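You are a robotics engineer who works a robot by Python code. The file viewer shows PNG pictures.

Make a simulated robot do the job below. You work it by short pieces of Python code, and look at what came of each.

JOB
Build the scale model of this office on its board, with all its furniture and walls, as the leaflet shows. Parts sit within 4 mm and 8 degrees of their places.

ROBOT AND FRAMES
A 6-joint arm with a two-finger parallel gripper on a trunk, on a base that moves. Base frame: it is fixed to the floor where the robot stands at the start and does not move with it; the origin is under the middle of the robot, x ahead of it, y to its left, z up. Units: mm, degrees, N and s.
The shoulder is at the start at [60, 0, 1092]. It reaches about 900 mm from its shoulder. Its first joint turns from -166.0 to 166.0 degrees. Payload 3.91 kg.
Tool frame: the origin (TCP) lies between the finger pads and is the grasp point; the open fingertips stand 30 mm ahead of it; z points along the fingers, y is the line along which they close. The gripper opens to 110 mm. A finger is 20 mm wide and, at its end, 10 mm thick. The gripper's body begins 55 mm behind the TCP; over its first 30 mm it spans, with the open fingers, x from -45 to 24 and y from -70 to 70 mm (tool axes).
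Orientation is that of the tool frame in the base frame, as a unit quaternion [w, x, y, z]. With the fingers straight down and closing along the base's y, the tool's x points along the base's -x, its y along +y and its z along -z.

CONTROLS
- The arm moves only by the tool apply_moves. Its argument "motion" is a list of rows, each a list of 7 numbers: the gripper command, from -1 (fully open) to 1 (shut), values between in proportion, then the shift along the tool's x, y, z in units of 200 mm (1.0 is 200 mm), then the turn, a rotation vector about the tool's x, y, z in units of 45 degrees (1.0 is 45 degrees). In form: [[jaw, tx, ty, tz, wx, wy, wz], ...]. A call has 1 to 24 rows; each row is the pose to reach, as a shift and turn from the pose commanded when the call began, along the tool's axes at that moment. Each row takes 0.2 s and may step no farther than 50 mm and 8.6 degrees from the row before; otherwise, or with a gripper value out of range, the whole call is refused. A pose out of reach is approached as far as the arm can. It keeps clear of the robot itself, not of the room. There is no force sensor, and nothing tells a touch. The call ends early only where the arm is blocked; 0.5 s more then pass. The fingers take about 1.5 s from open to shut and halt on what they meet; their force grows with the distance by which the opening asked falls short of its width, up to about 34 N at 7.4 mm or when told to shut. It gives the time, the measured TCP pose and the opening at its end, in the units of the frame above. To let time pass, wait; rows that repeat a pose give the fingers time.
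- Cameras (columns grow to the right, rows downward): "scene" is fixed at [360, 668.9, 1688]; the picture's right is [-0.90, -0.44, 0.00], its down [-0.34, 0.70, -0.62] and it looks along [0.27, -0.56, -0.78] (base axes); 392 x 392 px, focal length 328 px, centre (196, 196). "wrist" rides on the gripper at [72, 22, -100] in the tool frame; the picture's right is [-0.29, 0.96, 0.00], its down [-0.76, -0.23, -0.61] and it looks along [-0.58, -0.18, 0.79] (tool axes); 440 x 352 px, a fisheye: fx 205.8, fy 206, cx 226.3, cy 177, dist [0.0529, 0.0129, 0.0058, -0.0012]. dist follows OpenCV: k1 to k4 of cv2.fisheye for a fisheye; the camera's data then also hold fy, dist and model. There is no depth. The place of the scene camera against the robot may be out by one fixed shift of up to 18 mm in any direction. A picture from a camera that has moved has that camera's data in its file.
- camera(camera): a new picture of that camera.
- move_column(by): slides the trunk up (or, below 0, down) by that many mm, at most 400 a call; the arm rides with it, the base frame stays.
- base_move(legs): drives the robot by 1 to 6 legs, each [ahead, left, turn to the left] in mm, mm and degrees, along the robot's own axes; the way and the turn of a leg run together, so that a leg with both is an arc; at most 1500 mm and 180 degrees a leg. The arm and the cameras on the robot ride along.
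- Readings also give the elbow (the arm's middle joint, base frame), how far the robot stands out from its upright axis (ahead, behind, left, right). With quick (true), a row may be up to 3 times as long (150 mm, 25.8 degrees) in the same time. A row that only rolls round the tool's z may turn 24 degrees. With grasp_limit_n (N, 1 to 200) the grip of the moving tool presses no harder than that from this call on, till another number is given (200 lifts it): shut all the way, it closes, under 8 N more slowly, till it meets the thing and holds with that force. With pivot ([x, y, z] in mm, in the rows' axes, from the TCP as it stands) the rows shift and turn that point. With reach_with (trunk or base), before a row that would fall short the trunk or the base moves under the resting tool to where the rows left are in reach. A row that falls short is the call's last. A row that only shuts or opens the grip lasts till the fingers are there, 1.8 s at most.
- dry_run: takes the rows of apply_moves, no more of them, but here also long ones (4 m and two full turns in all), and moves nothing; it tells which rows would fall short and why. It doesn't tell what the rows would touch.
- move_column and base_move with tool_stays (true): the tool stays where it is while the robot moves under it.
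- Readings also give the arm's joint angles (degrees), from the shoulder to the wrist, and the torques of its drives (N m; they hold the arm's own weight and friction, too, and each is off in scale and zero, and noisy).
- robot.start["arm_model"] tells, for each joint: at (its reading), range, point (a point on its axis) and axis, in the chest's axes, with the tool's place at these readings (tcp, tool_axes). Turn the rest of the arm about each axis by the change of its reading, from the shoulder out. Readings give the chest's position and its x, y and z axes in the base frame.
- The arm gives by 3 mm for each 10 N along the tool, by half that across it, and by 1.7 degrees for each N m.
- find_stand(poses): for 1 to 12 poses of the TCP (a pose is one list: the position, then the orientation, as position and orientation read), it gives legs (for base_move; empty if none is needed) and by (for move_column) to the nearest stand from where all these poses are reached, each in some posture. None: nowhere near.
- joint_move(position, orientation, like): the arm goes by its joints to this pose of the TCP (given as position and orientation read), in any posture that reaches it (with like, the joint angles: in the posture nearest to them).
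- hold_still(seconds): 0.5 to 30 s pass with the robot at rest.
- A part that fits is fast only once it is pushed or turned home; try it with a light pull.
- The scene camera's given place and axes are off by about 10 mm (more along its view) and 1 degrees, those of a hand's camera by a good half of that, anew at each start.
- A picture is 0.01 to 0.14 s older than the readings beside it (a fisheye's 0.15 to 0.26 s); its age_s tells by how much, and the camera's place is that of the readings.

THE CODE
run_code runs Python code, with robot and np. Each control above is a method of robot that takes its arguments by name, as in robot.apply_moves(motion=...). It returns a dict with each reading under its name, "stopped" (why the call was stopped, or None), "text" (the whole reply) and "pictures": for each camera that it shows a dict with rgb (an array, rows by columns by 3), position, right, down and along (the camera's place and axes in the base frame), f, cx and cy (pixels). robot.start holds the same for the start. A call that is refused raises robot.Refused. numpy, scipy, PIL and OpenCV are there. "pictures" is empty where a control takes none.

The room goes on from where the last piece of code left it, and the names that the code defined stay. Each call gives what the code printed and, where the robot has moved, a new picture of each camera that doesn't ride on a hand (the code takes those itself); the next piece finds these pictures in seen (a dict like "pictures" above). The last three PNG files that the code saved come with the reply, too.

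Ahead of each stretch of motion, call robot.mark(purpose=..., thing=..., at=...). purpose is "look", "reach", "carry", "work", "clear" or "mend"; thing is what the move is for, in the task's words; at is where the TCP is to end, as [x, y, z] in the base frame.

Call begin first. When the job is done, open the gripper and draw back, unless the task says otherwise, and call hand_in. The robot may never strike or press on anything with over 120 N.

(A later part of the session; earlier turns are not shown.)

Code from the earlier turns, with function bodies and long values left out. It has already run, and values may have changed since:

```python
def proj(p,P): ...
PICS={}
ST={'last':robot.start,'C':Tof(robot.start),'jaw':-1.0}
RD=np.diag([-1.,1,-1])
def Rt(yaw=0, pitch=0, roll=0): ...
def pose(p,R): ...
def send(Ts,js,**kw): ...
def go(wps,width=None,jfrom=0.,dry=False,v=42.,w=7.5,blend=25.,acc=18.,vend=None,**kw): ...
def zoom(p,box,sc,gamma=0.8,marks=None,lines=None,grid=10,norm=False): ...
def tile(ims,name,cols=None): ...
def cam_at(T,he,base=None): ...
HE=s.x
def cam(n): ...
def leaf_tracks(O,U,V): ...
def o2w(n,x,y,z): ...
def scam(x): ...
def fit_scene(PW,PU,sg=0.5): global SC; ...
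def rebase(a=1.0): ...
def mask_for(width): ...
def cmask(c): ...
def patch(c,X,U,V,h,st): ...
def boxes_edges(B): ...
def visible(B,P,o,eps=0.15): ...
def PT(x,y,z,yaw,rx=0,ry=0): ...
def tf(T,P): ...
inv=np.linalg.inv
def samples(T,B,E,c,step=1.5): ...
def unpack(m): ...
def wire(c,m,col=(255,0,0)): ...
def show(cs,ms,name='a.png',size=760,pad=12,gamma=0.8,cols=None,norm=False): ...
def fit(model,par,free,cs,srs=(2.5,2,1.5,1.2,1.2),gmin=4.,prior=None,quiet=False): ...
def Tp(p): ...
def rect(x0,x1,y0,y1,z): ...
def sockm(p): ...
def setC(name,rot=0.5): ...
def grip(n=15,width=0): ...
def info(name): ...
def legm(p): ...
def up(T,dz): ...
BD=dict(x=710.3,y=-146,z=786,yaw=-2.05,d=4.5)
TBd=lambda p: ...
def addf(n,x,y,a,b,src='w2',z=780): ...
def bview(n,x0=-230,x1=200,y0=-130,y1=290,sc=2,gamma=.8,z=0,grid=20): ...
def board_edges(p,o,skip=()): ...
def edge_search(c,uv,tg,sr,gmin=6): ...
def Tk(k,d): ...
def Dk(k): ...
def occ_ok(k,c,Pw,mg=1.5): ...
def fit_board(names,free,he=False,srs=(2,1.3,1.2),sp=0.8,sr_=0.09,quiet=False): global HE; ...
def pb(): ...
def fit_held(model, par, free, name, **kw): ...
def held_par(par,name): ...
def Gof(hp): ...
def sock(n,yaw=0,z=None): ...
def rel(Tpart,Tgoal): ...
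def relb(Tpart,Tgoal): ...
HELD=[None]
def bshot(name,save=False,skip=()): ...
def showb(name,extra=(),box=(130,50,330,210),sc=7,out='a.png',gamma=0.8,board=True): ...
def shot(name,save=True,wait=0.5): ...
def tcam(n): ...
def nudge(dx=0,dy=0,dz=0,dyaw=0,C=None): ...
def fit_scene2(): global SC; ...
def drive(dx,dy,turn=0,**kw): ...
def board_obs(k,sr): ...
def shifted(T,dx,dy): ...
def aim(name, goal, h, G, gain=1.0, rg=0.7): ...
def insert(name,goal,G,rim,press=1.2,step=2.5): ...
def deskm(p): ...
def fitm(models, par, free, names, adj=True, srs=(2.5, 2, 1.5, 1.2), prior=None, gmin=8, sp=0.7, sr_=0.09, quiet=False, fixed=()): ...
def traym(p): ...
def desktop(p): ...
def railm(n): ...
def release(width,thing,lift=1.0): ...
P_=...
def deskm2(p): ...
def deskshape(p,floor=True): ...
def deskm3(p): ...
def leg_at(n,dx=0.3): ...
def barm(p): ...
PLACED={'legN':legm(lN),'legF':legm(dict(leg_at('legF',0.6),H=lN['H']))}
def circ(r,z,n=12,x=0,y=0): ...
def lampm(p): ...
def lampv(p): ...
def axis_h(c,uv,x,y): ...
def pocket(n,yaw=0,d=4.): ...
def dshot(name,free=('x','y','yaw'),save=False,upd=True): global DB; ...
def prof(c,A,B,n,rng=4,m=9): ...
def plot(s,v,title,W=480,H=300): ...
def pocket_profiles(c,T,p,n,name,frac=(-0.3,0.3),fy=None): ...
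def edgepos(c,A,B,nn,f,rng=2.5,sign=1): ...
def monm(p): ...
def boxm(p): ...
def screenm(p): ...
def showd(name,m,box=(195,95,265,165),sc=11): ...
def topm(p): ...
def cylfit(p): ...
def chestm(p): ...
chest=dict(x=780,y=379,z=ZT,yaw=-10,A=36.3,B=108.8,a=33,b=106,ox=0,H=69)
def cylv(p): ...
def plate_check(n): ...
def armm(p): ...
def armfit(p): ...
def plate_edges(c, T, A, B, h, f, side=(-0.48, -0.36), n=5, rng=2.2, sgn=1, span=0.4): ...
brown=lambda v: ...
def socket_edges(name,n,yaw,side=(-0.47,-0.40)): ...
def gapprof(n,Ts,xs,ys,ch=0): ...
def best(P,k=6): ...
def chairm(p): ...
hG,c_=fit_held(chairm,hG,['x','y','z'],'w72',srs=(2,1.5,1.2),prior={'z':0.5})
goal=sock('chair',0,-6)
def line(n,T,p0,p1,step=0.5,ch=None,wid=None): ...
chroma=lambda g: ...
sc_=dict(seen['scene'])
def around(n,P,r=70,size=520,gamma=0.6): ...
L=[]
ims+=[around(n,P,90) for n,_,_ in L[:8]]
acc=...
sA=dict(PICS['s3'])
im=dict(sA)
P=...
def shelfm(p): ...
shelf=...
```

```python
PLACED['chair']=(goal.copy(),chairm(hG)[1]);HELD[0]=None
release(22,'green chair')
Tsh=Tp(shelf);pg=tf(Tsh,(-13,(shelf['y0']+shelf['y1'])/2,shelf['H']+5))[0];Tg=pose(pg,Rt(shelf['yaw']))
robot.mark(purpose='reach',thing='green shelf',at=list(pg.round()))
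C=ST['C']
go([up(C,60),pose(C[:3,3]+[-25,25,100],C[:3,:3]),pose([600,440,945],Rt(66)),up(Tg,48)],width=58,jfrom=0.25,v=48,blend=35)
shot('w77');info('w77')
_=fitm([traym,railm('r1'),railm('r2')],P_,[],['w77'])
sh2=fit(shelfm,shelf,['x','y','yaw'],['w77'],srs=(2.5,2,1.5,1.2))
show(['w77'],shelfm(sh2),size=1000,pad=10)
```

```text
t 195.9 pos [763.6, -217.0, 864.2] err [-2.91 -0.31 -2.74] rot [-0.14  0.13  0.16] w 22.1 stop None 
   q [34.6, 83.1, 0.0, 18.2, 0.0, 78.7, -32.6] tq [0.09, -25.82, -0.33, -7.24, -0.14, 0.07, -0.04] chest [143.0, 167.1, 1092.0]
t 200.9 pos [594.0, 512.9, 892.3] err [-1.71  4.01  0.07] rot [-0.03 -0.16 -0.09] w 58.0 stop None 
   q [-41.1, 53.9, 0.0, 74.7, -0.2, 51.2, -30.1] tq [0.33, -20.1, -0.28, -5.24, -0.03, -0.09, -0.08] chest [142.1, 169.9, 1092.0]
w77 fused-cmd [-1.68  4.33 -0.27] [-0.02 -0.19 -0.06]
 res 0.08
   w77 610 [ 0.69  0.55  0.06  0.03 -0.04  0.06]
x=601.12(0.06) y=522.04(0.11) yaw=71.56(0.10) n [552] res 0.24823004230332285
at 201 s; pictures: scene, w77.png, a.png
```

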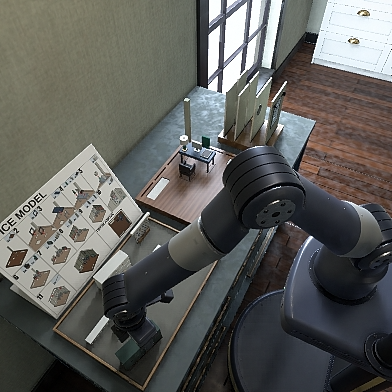

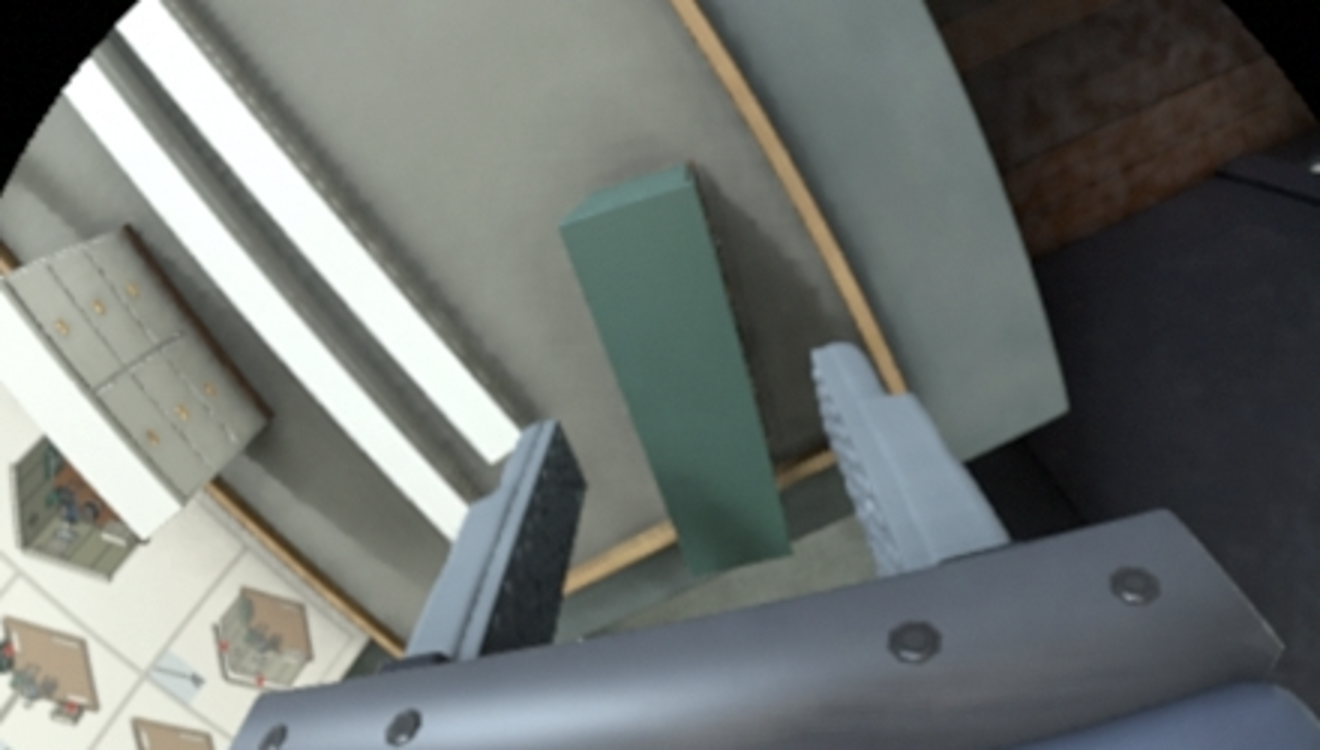

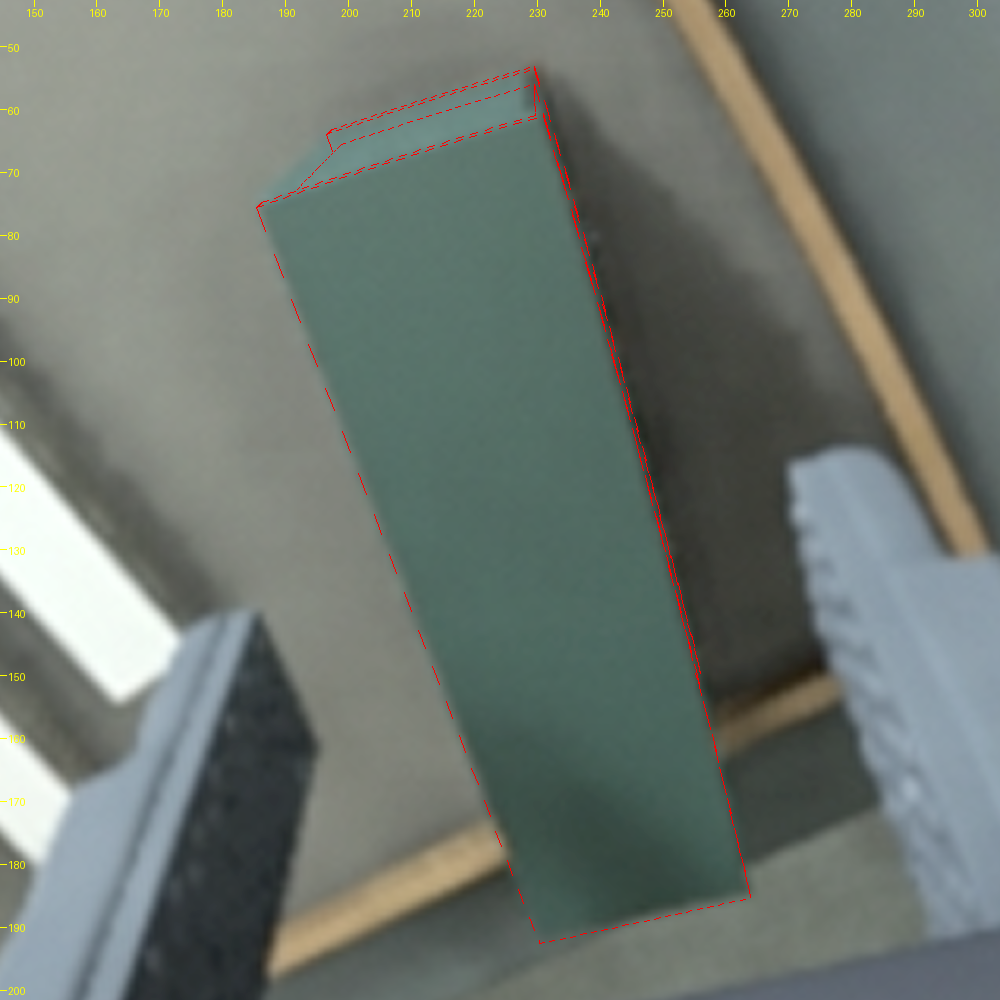

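```python
sh2['a2']=sh2['a']-0.4
pg=tf(Tp(sh2),(-13,(shelf['y0']+shelf['y1'])/2,shelf['H']+5))[0];Tg=pose(pg,Rt(sh2['yaw']))
go([aim('w77',Tg,0,np.eye(4),0.7)],width=50,v=25)
shot('w78',False);info('w78')
_=fitm([traym,railm('r1'),railm('r2')],P_,[],['w78'])
sh3=fit(shelfm,sh2,['x','y','yaw'],['w78'],srs=(2.5,2,1.5,1.2))
hS=held_par(sh3,'w78');print({k:round(float(hS[k]),2) for k in ('x','y','z','yaw','rx','ry')})
show(['w78'],shelfm(sh3),size=1000,pad=10)
```

```text
t 202.5 pos [595.9, 506.1, 842.4] err [-0.62 -0.21 -2.03] rot [-0.18 -0.29 -0.11] w 50.4 stop None 
   q [-40.5, 59.2, 0.0, 74.9, -0.3, 45.8, -30.6] tq [0.61, -19.92, -0.38, -4.8, -0.08, -0.08, -0.07] chest [142.1, 170.0, 1092.1]
w78 fused-cmd [-0.64 -0.06 -2.07] [-0.15 -0.28 -0.1 ]
 res 0.08
   w78 557 [ 0.03  1.09  0.47  0.03 -0.1   0.04]
x=600.97(0.09) y=521.67(0.08) yaw=71.60(0.15) n [362] res 0.2833325695121758
{'x': 15.25, 'y': 0.08, 'z': -77.33, 'yaw': 0.1, 'rx': 0.24, 'ry': -0.04}
at 203 s; pictures: scene, a.png
```

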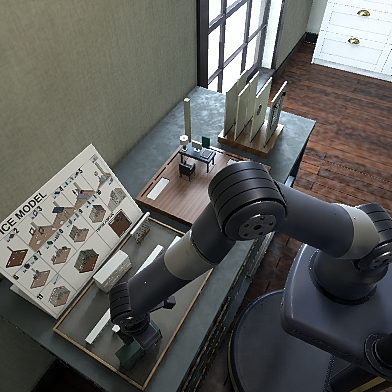

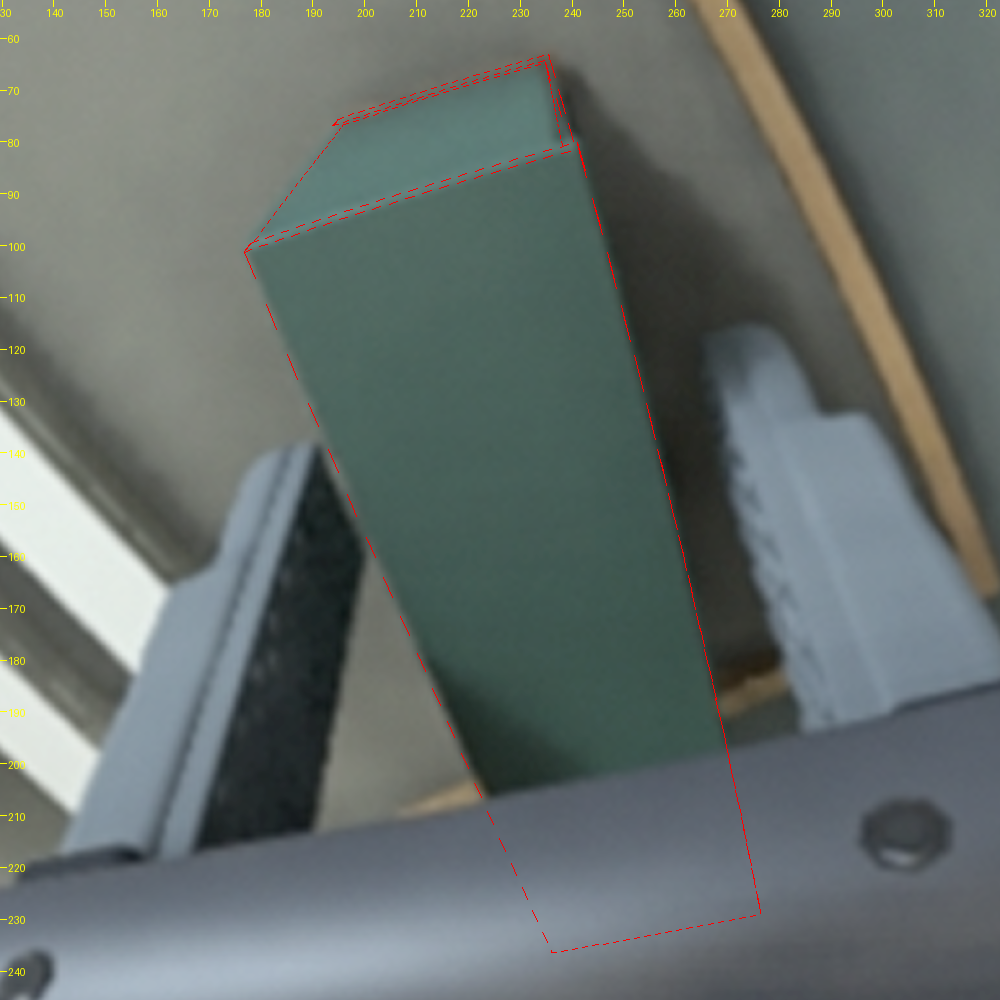

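```python
grip(25)
shot('w79',False);info('w79')
hS.update(y=-1.19,yaw=0,rx=0,ry=0)
hS,c_=fit_held(shelfm,hS,['x','y','yaw','rx','ry'],'w79',srs=(2,1.5,1.2))
# plate centre: back flush with the body
def recentre(h,dy):
    h=dict(h);T=Tp(h);q=tf(T,(0,dy,0))[0];h.update(x=q[0],y=q[1],z=q[2])
    for k in('y0','y1','y2'):h[k]-=dy
    return h
hS=recentre(hS,1.66)
show([c_],shelfm(hS),size=1000,pad=10)
G=Gof(hS);goal=sock('shelf',0,-6);Td=goal@inv(G);print(Td.round(2))
```

```text
t 204.4 pos [595.7, 506.0, 842.8] err [-0.82 -0.31 -1.63] rot [ 0.03  0.   -0.11] w 33.7 stop None 
   q [-40.4, 59.2, 0.0, 74.9, 0.2, 45.8, -31.1] tq [0.0, -19.78, -0.3, -5.26, 0.01, 0.08, -0.1] chest [142.2, 170.0, 1092.0]
w79 fused-cmd [-0.67  0.82 -1.63] [ 0.1  -0.04 -0.06]
x=14.92(0.21) y=-0.61(0.16) yaw=0.41(0.20) rx=0.11(0.12) ry=0.37(0.16) n [307] res 0.2934387385813008
[[  -1.      0.04    0.01  591.25]
 [   0.04    1.     -0.   -208.35]
 [  -0.01   -0.     -1.    859.43]
 [   0.      0.      0.      1.  ]]
at 205 s; pictures: scene, a.png
```

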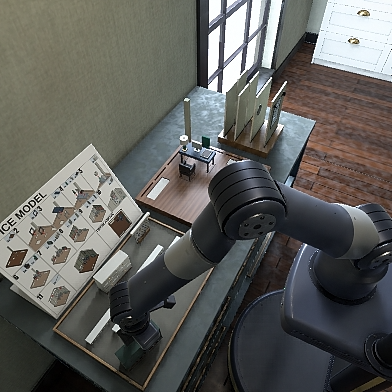

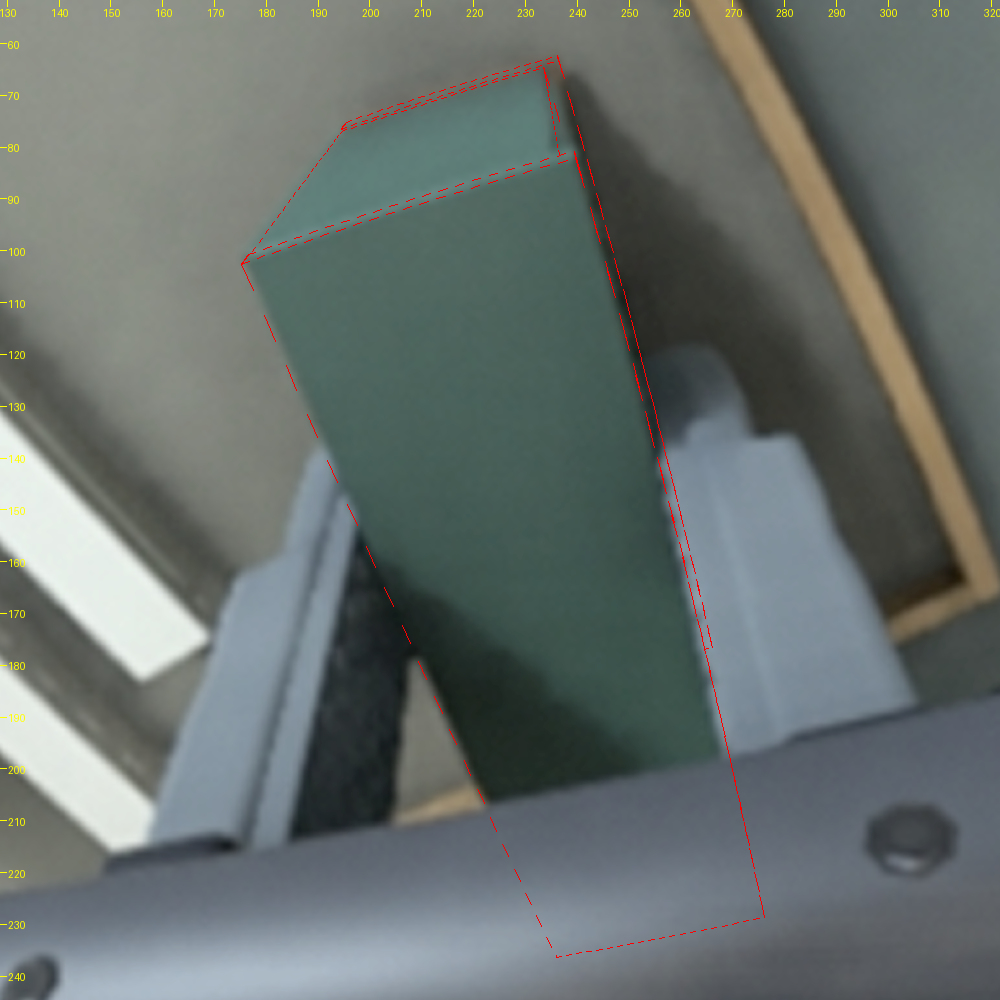

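```python
HELD[0]=(G,shelfm(hS)[1]);C=ST['C']
robot.mark(purpose='carry',thing='green shelf',at=list(Td[:3,3].round()))
go([up(C,72),up(Td,62),up(Td,24)],v=48,blend=30)
bshot('w80',True,skip=('legN','legF'));print(relb(PICS['w80']['Tb']@G,goal))
hS2,c_=fit_held(shelfm,hS,['x','y','yaw','rx','ry'],'w80',srs=(2,1.5,1.2))
showb('w80',extra=[(PICS['w80']['Tb']@Gof(hS2),shelfm(hS2)[1])],box=(165,45,275,135),sc=12)
```

```text
t 209.8 pos [590.2, -210.1, 882.7] err [-1.05 -1.75 -0.73] rot [-0.23 -0.09 -0.03] w 33.7 stop None 
   q [44.4, 57.1, 0.0, 70.0, 0.1, 52.4, -42.0] tq [-0.08, -21.21, -0.28, -5.68, -0.13, -0.04, 0.01] chest [141.6, 168.6, 1092.0]
w80 fused-cmd [-0.96 -1.32 -0.72] [-0.1  -0.07  0.  ]
  board says [-0.05 -0.44 -0.75  0.06 -0.14 -0.08]
[-0.66 -1.85 22.59 -0.03 -0.21 -0.08]
x=14.26(0.17) y=1.59(0.27) yaw=-0.18(0.24) rx=1.04(0.21) ry=0.60(0.15) n [294] res 0.5227085048076332
at 210 s; pictures: scene, w80.png, a.png
```

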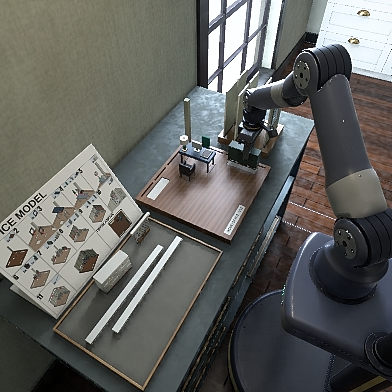

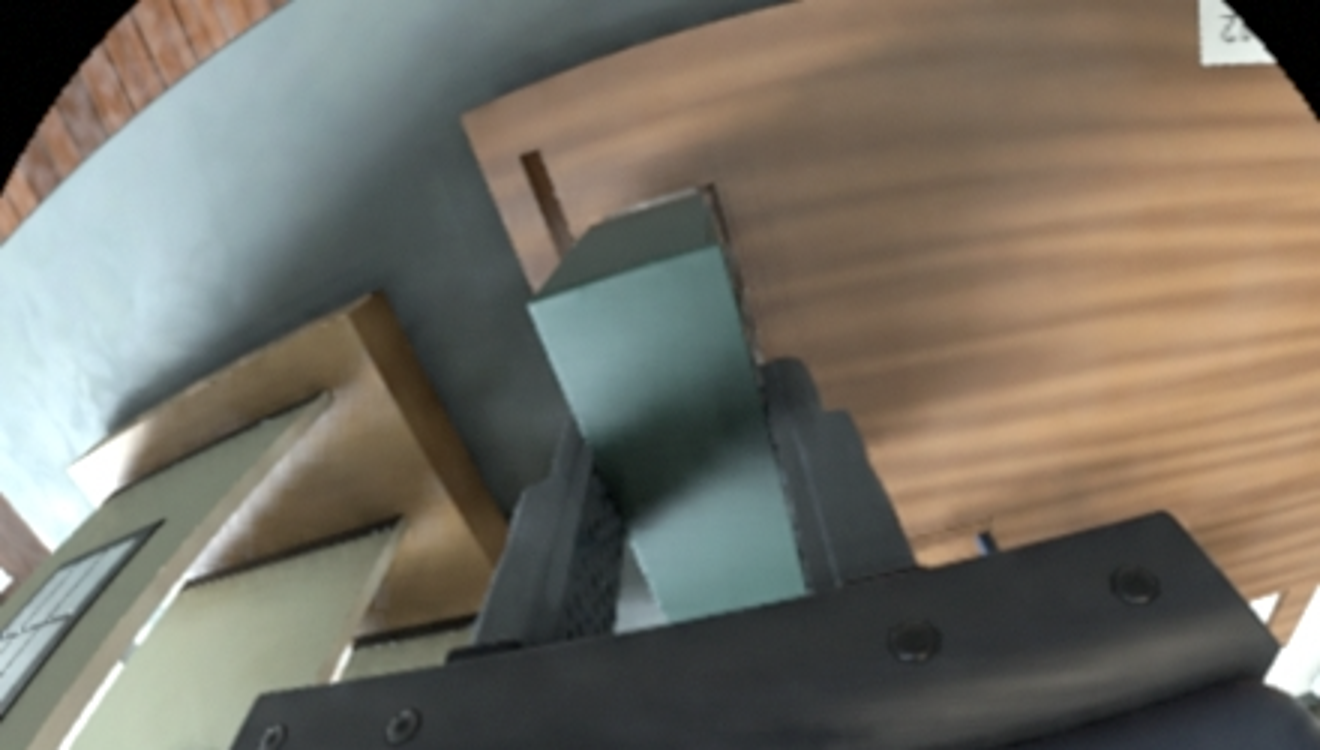

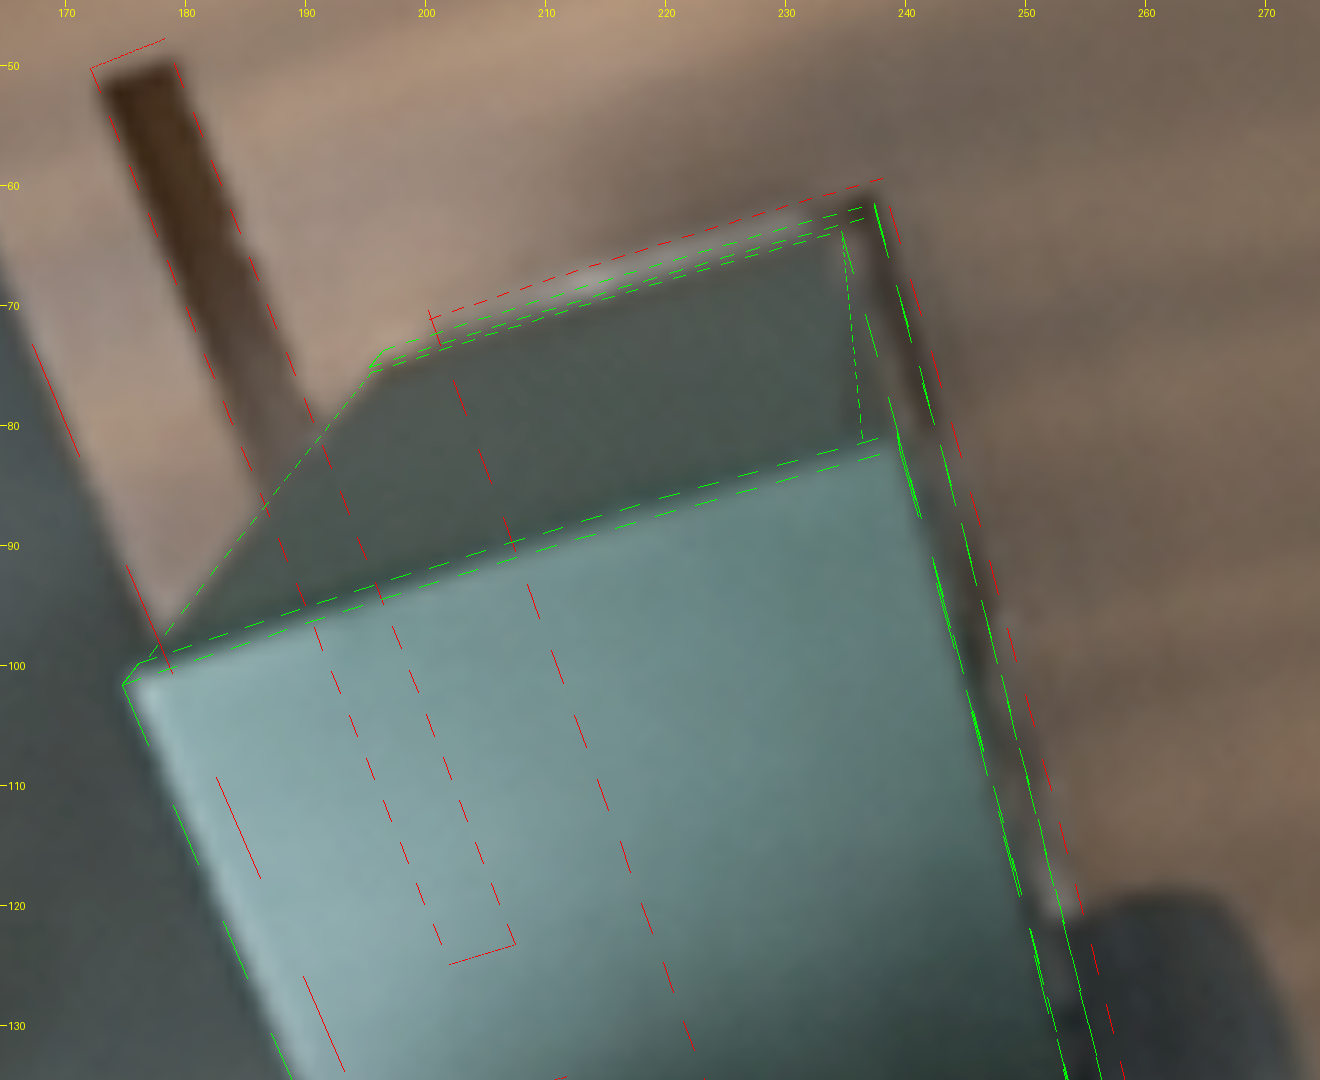

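```python
tile([zoom(cam('w79'),(188,55,250,105),12,0.6),zoom(cam('w80'),(188,55,250,105),12,0.6),zoom(cam('w7'),(205,112,267,162),12,0.6),zoom(cam('w71'),(195,32,257,82),12,0.6)],'a.png',2)
Ts_=sock('shelf',0,0);print(BD['shelf_a'],BD['shelf_b'])
for y in(-10,0,8): line('w80',Ts_,(-62,y,0),(-54,y,0),wid=(0,3,0),ch=chroma)
for x in(-50,-35,-20): line('w80',Ts_,(x,12,0),(x,22,0),wid=(4,0,0))
```

```text
116.82764988218935 35.71467808672187
-62.0:34 -61.5:34 -61.0:35 -60.5:35 -60.0:33 -59.5:32 -59.0:28 -58.5:24 -58.0:20 -57.5:15 -57.0:11 -56.5:8 -56.0:6 -55.5:4 -55.0:2 -54.5:0 -54.0:0
-62.0:28 -61.5:27 -61.0:27 -60.5:27 -60.0:26 -59.5:24 -59.0:22 -58.5:18 -58.0:14 -57.5:10 -57.0:8 -56.5:6 -56.0:5 -55.5:4 -55.0:3 -54.5:1 -54.0:0
-62.0:26 -61.5:26 -61.0:26 -60.5:25 -60.0:24 -59.5:22 -59.0:20 -58.5:17 -58.0:14 -57.5:11 -57.0:9 -56.5:7 -56.0:7 -55.5:6 -55.0:4 -54.5:2 -54.0:0
12.0:59 12.5:60 13.0:62 13.5:64 14.0:63 14.5:59 15.0:52 15.5:44 16.0:39 16.5:41 17.0:48 17.5:59 18.0:67 18.5:69 19.0:69 19.5:70 20.0:73 20.5:76 21.0:77 21.5:78 22.0:79
12.0:90 12.5:86 13.0:77 13.5:66 14.0:59 14.5:56 15.0:55 15.5:56 16.0:57 16.5:59 17.0:62 17.5:65 18.0:68 18.5:69 19.0:69 19.5:68 20.0:69 20.5:71 21.0:72 21.5:73 22.0:73
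12.0:87 12.5:82 13.0:71 13.5:57 14.0:45 14.5:40 15.0:43 15.5:49 16.0:54 16.5:58 17.0:64 17.5:68 18.0:70 18.5:70 19.0:70 19.5:69 20.0:70 20.5:72 21.0:73 21.5:74 22.0:74
at 210 s; pictures: a.png
```

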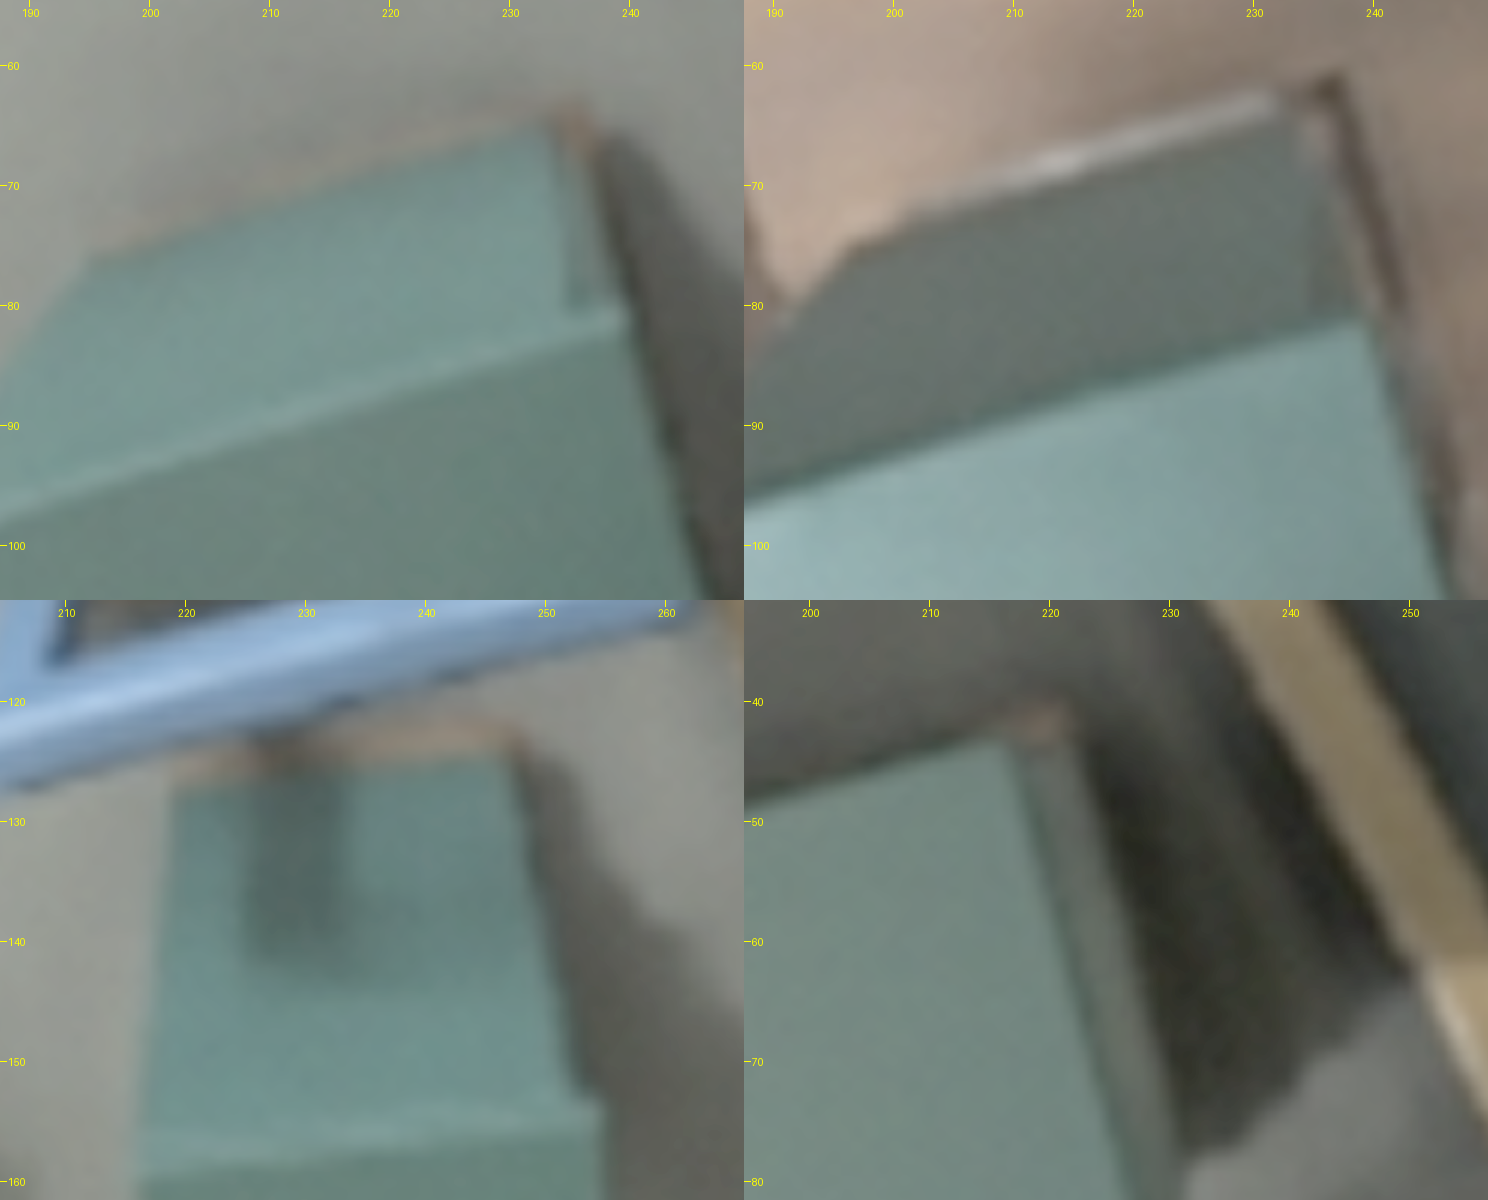

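```python
for n in('w79','w80'):
    c_=cam_at(pose([0,0,0],RD),HE,PICS[n]);T=Tp(hS);print(n)
    line(c_,T,(-62,-13,0),(-54,-13,0),wid=(0,2,0));line(c_,T,(-62,0,0),(-54,0,0),wid=(0,4,0))
    line(c_,T,(-62,0,hS['H']),(-54,0,hS['H']),wid=(0,4,0))
    line(c_,T,(-57.5,-21,15),(-57.5,-13,15),wid=(0,0,4));line(c_,T,(-57.5,-21,55),(-57.5,-13,55),wid=(0,0,4))
    line(c_,T,(-45,-21,hS['H']),(-45,-13,hS['H']),wid=(4,0,0));line(c_,T,(-45,13,hS['H']),(-45,21,hS['H']),wid=(4,0,0))
    line(c_,T,(-52,13,6),(-52,21,6),wid=(2,0,0))
```

```text
w79
-62.0:99 -61.5:98 -61.0:97 -60.5:96 -60.0:95 -59.5:94 -59.0:94 -58.5:94 -58.0:93 -57.5:90 -57.0:85 -56.5:82 -56.0:81 -55.5:83 -55.0:85 -54.5:86 -54.0:88
-62.0:91 -61.5:89 -61.0:89 -60.5:88 -60.0:88 -59.5:88 -59.0:89 -58.5:89 -58.0:89 -57.5:87 -57.0:84 -56.5:82 -56.0:82 -55.5:83 -55.0:84 -54.5:86 -54.0:87
-62.0:94 -61.5:94 -61.0:94 -60.5:94 -60.0:93 -59.5:93 -59.0:96 -58.5:101 -58.0:96 -57.5:81 -57.0:76 -56.5:76 -56.0:76 -55.5:75 -55.0:75 -54.5:75 -54.0:75
-21.0:106 -20.5:106 -20.0:105 -19.5:105 -19.0:104 -18.5:101 -18.0:99 -17.5:96 -17.0:93 -16.5:90 -16.0:88 -15.5:87 -15.0:86 -14.5:86 -14.0:86 -13.5:85 -13.0:85
-21.0:108 -20.5:108 -20.0:108 -19.5:107 -19.0:106 -18.5:105 -18.0:102 -17.5:99 -17.0:97 -16.5:96 -16.0:96 -15.5:96 -15.0:96 -14.5:96 -14.0:96 -13.5:95 -13.0:95
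-21.0:103 -20.5:102 -20.0:102 -19.5:102 -19.0:101 -18.5:101 -18.0:101 -17.5:98 -17.0:89 -16.5:77 -16.0:73 -15.5:72 -15.0:73 -14.5:73 -14.0:73 -13.5:73 -13.0:73
13.0:65 13.5:64 14.0:64 14.5:64 15.0:64 15.5:64 16.0:54 16.5:34 17.0:24 17.5:26 18.0:29 18.5:30 19.0:30 19.5:30 20.0:31 20.5:33 21.0:33
13.0:87 13.5:81 14.0:75 14.5:72 15.0:69 15.5:64 16.0:55 16.5:44 17.0:38 17.5:39 18.0:42 18.5:45 19.0:46 19.5:48 20.0:52 20.5:59 21.0:69
w80
-62.0:126 -61.5:125 -61.0:125 -60.5:126 -60.0:127 -59.5:125 -59.0:118 -58.5:106 -58.0:89 -57.5:73 -57.0:63 -56.5:60 -56.0:61 -55.5:63 -55.0:63 -54.5:64 -54.0:64
-62.0:93 -61.5:91 -61.0:90 -60.5:92 -60.0:98 -59.5:109 -59.0:120 -58.5:118 -58.0:102 -57.5:80 -57.0:64 -56.5:58 -56.0:59 -55.5:61 -55.0:62 -54.5:62 -54.0:62
-62.0:62 -61.5:61 -61.0:61 -60.5:60 -60.0:60 -59.5:57 -59.0:55 -58.5:66 -58.0:95 -57.5:115 -57.0:117 -56.5:115 -56.0:115 -55.5:115 -55.0:114 -54.5:115 -54.0:115
-21.0:71 -20.5:71 -20.0:72 -19.5:76 -19.0:82 -18.5:86 -18.0:86 -17.5:82 -17.0:76 -16.5:70 -16.0:66 -15.5:63 -15.0:62 -14.5:62 -14.0:62 -13.5:63 -13.0:63
-21.0:84 -20.5:96 -20.0:107 -19.5:111 -19.0:108 -18.5:99 -18.0:86 -17.5:73 -17.0:64 -16.5:60 -16.0:59 -15.5:60 -15.0:61 -14.5:61 -14.0:60 -13.5:60 -13.0:60
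-21.0:57 -20.5:58 -20.0:58 -19.5:58 -19.0:58 -18.5:56 -18.0:57 -17.5:83 -17.0:130 -16.5:154 -16.0:152 -15.5:148 -15.0:146 -14.5:146 -14.0:145 -13.5:144 -13.0:144
13.0:85 13.5:84 14.0:83 14.5:83 15.0:82 15.5:79 16.0:67 16.5:50 17.0:48 17.5:54 18.0:59 18.5:67 19.0:70 19.5:69 20.0:71 20.5:73 21.0:74
13.0:60 13.5:59 14.0:58 14.5:57 15.0:58 15.5:60 16.0:59 16.5:53 17.0:46 17.5:39 18.0:39 18.5:45 19.0:56 19.5:65 20.0:68 20.5:68 21.0:70
at 210 s; pictures: none, as the robot has not moved
```

```python
hS.update(y=0.45,yaw=0.1,ry=0.1,rx=0.0,B=34.3);G=Gof(hS)
T=aim('w80',shifted(goal,0.2,-0.3),8.0,G,0.75)
m_=T.copy();m_[2,3]=(T[2,3]+ST['C'][2,3])/2
go([m_,T],v=10,blend=3)
bshot('w81',skip=('legN','legF'));print(relb(PICS['w81']['Tb']@G,goal))
for y in(-10,0,8): line('w81',Ts_,(-62,y,0),(-54,y,0),wid=(0,3,0),ch=chroma)
for x in(-50,-35,-20): line('w81',Ts_,(x,12,0),(x,22,0),wid=(4,0,0))
tile([showb('w81',extra=[(PICS['w81']['Tb']@G,shelfm(hS)[1])],box=(165,45,265,125),sc=8,out=None),zoom(cam('w81'),(165,45,265,125),8,0.6)],'a.png')
```

```text
t 211.1 pos [590.9, -207.8, 867.6] err [-1.39 -0.87 -1.33] rot [ 0.25  0.03 -0.3 ] w 33.7 stop None 
   q [44.2, 59.0, 0.0, 69.6, 0.3, 51.5, -41.9] tq [0.13, -21.7, -0.46, -5.57, -0.13, -0.04, -0.01] chest [141.7, 168.6, 1092.0]
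w81 fused-cmd [-0.82 -0.54 -2.64] [ 0.18 -0.1  -0.31]
  board says [-0.88 -0.11 -0.49 -0.01  0.01 -0.02]
[-1.02  0.5   6.31  0.15 -0.02 -0.36]
-62.0:28 -61.5:27 -61.0:27 -60.5:27 -60.0:25 -59.5:23 -59.0:20 -58.5:15 -58.0:11 -57.5:6 -57.0:3 -56.5:2 -56.0:1 -55.5:0 -55.0:0 -54.5:0 -54.0:0
-62.0:20 -61.5:19 -61.0:18 -60.5:18 -60.0:17 -59.5:16 -59.0:14 -58.5:11 -58.0:8 -57.5:4 -57.0:2 -56.5:0 -56.0:0 -55.5:0 -55.0:0 -54.5:-1 -54.0:-1
-62.0:16 -61.5:15 -61.0:15 -60.5:14 -60.0:14 -59.5:14 -59.0:13 -58.5:11 -58.0:8 -57.5:5 -57.0:3 -56.5:2 -56.0:0 -55.5:0 -55.0:0 -54.5:0 -54.0:0
12.0:57 12.5:57 13.0:56 13.5:55 14.0:54 14.5:54 15.0:53 15.5:54 16.0:55 16.5:57 17.0:58 17.5:58 18.0:55 18.5:53 19.0:54 19.5:56 20.0:58 20.5:59 21.0:59 21.5:60 22.0:61
12.0:83 12.5:83 13.0:83 13.5:83 14.0:82 14.5:82 15.0:82 15.5:79 16.0:72 16.5:63 17.0:55 17.5:51 18.0:51 18.5:53 19.0:55 19.5:57 20.0:58 20.5:58 21.0:58 21.5:58 22.0:58
12.0:75 12.5:74 13.0:73 13.5:73 14.0:73 14.5:73 15.0:72 15.5:68 16.0:61 16.5:53 17.0:48 17.5:47 18.0:50 18.5:53 19.0:55 19.5:57 20.0:57 20.5:58 21.0:57 21.5:57 22.0:57
at 212 s; pictures: scene, a.png
```

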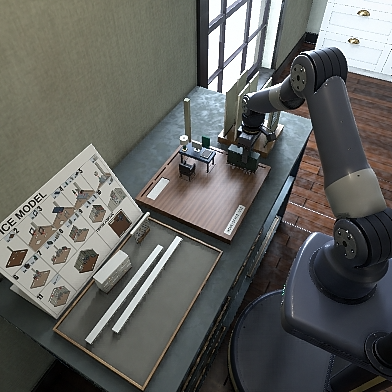

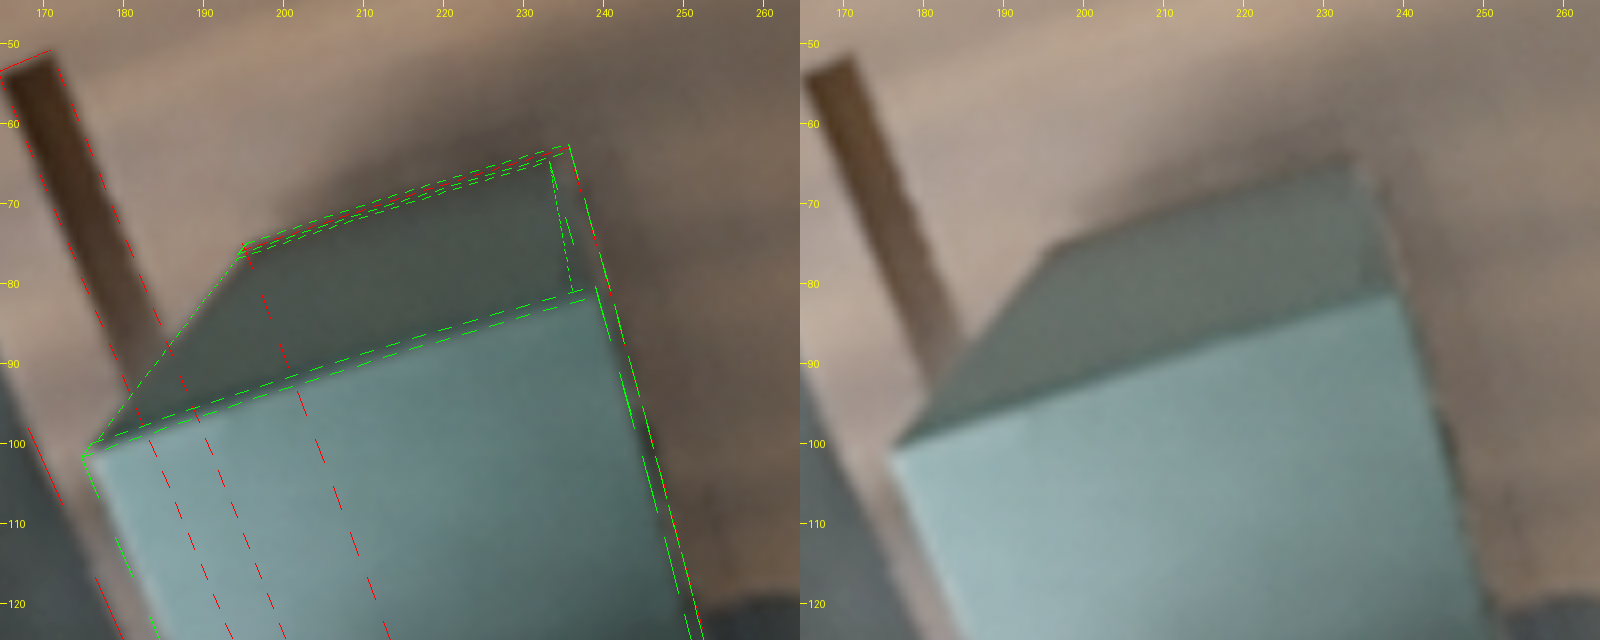

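```python
send([nudge(1.1,-0.55,0.5,0.25)],[ST['jaw']])
bshot('w82',skip=('legN','legF'));print(relb(PICS['w82']['Tb']@G,goal))
tile([showb('w82',extra=[(PICS['w82']['Tb']@G,shelfm(hS)[1])],box=(165,45,265,125),sc=8,out=None),zoom(cam('w82'),(165,45,265,125),8,0.6)],'a.png')
```

```text
t 212.0 pos [591.7, -206.8, 866.3] err [-1.67  0.72 -3.13] rot [ 0.36 -0.2  -0.09] w 33.7 stop None 
   q [44.2, 59.1, 0.0, 69.3, 0.3, 51.7, -42.2] tq [-0.17, -20.88, -0.5, -5.83, -0.17, 0.05, -0.02] chest [141.7, 168.6, 1092.0]
w82 fused-cmd [-1.36 -1.06 -2.29] [ 0.34 -0.14 -0.08]
  board says [-0.91  0.22 -0.97 -0.02  0.01 -0.  ]
[-0.44  0.08  6.68  0.31 -0.05  0.13]
at 213 s; pictures: scene, a.png
```

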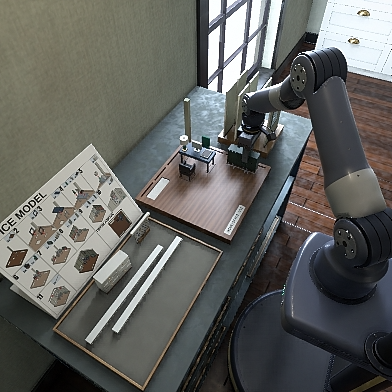

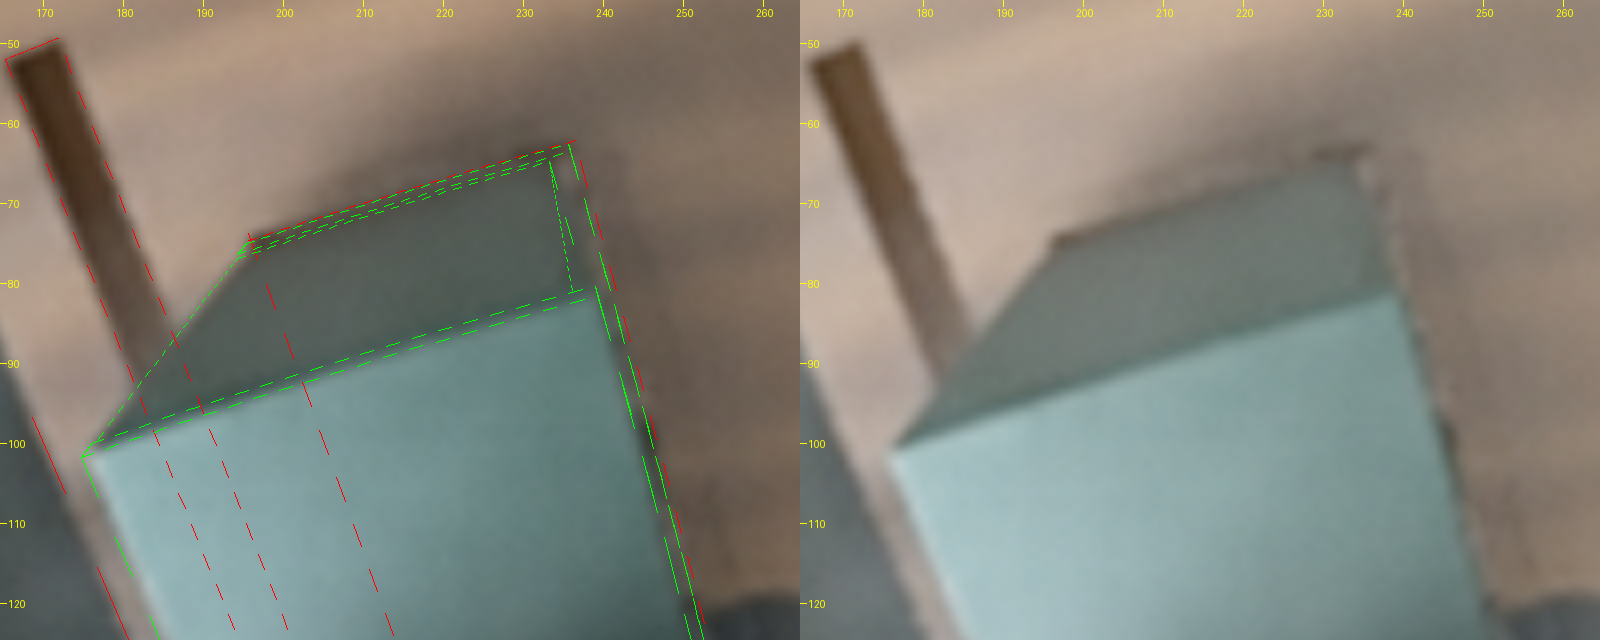

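```python
a=nudge(0.55,-0.15,0,-0.05)
send([a,up(a,-2),up(a,-4),up(a,-6),up(a,-7.8)],[ST['jaw']]*5)
bshot('w83',skip=('legN','legF'));print(relb(PICS['w83']['Tb']@G,goal))
tile([showb('w83',extra=[(PICS['w83']['Tb']@G,shelfm(hS)[1])],box=(165,45,265,125),sc=8,out=None),zoom(cam('w83'),(165,45,265,125),8,0.6)],'a.png')
```

```text
t 213.8 pos [591.8, -207.6, 860.7] err [-2.11  0.09 -0.93] rot [ 0.24 -0.2  -0.04] w 33.7 stop None 
   q [44.2, 59.8, 0.0, 69.3, 0.3, 51.0, -42.4] tq [-0.12, -19.14, -0.31, -5.15, -0.22, -0.1, 0.06] chest [141.5, 168.7, 1092.1]
w83 fused-cmd [-1.77  0.08 -1.07] [ 0.21 -0.13 -0.05]
  board says [-1.09 -0.33 -0.24 -0.    0.02  0.  ]
[-0.52  0.34  0.83  0.19 -0.04  0.11]
at 214 s; pictures: scene, a.png
```

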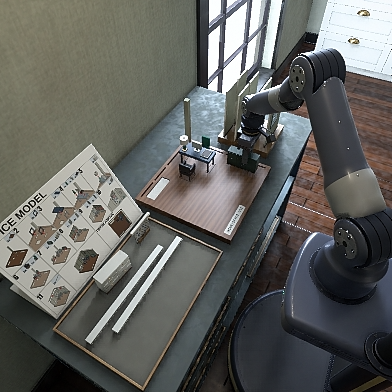

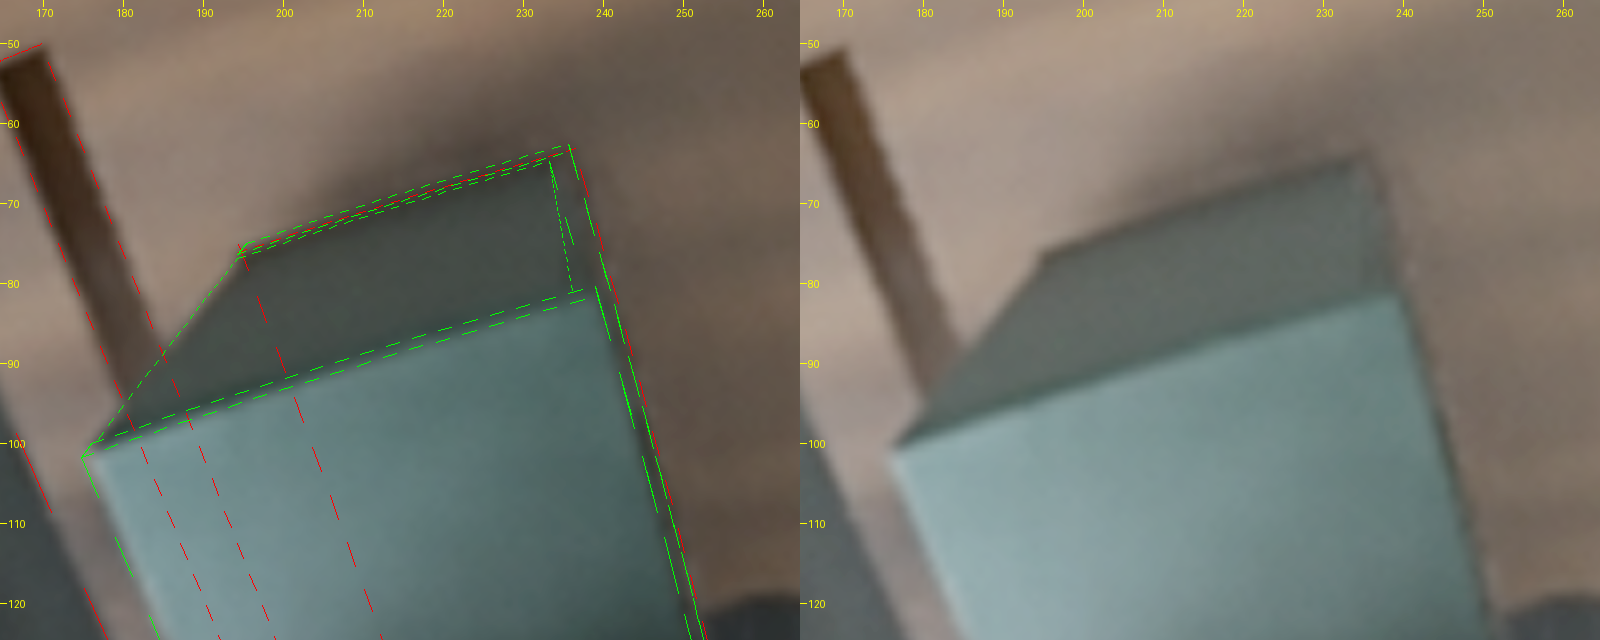

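```python
print(chest)
def chm(p):
    return Tp(p),[(-p['A']/2,p['A']/2,-p['B']/2,p['B']/2,0,6),(-p['a2']/2,p['a2']/2,p['y0'],p['y2'],6,p['H']-p['ts']),(-p['a']/2,p['a']/2,p['y0'],p['y1'],p['H']-p['ts'],p['H'])]
chs=dict(x=781,y=384,z=765.5,yaw=80,rx=0,ry=0,a=108.5,H=72,A=109.1,B=36.4,a2=108,y0=-18.2,y1=15.5,y2=14.5,ts=3)
names=['w77','w78','w63','w64','w20','w7','w5']
show(names[:6],chm(chs),size=520,cols=3)
im=dict(seen['scene']);zoom(im,(215,125,275,180),12,0.45).save('b.png')
```

```text
{'x': 780, 'y': 379, 'z': 765.7, 'yaw': -10, 'A': 36.3, 'B': 108.8, 'a': 33, 'b': 106, 'ox': 0, 'H': 69}
at 214 s; pictures: a.png, b.png
```

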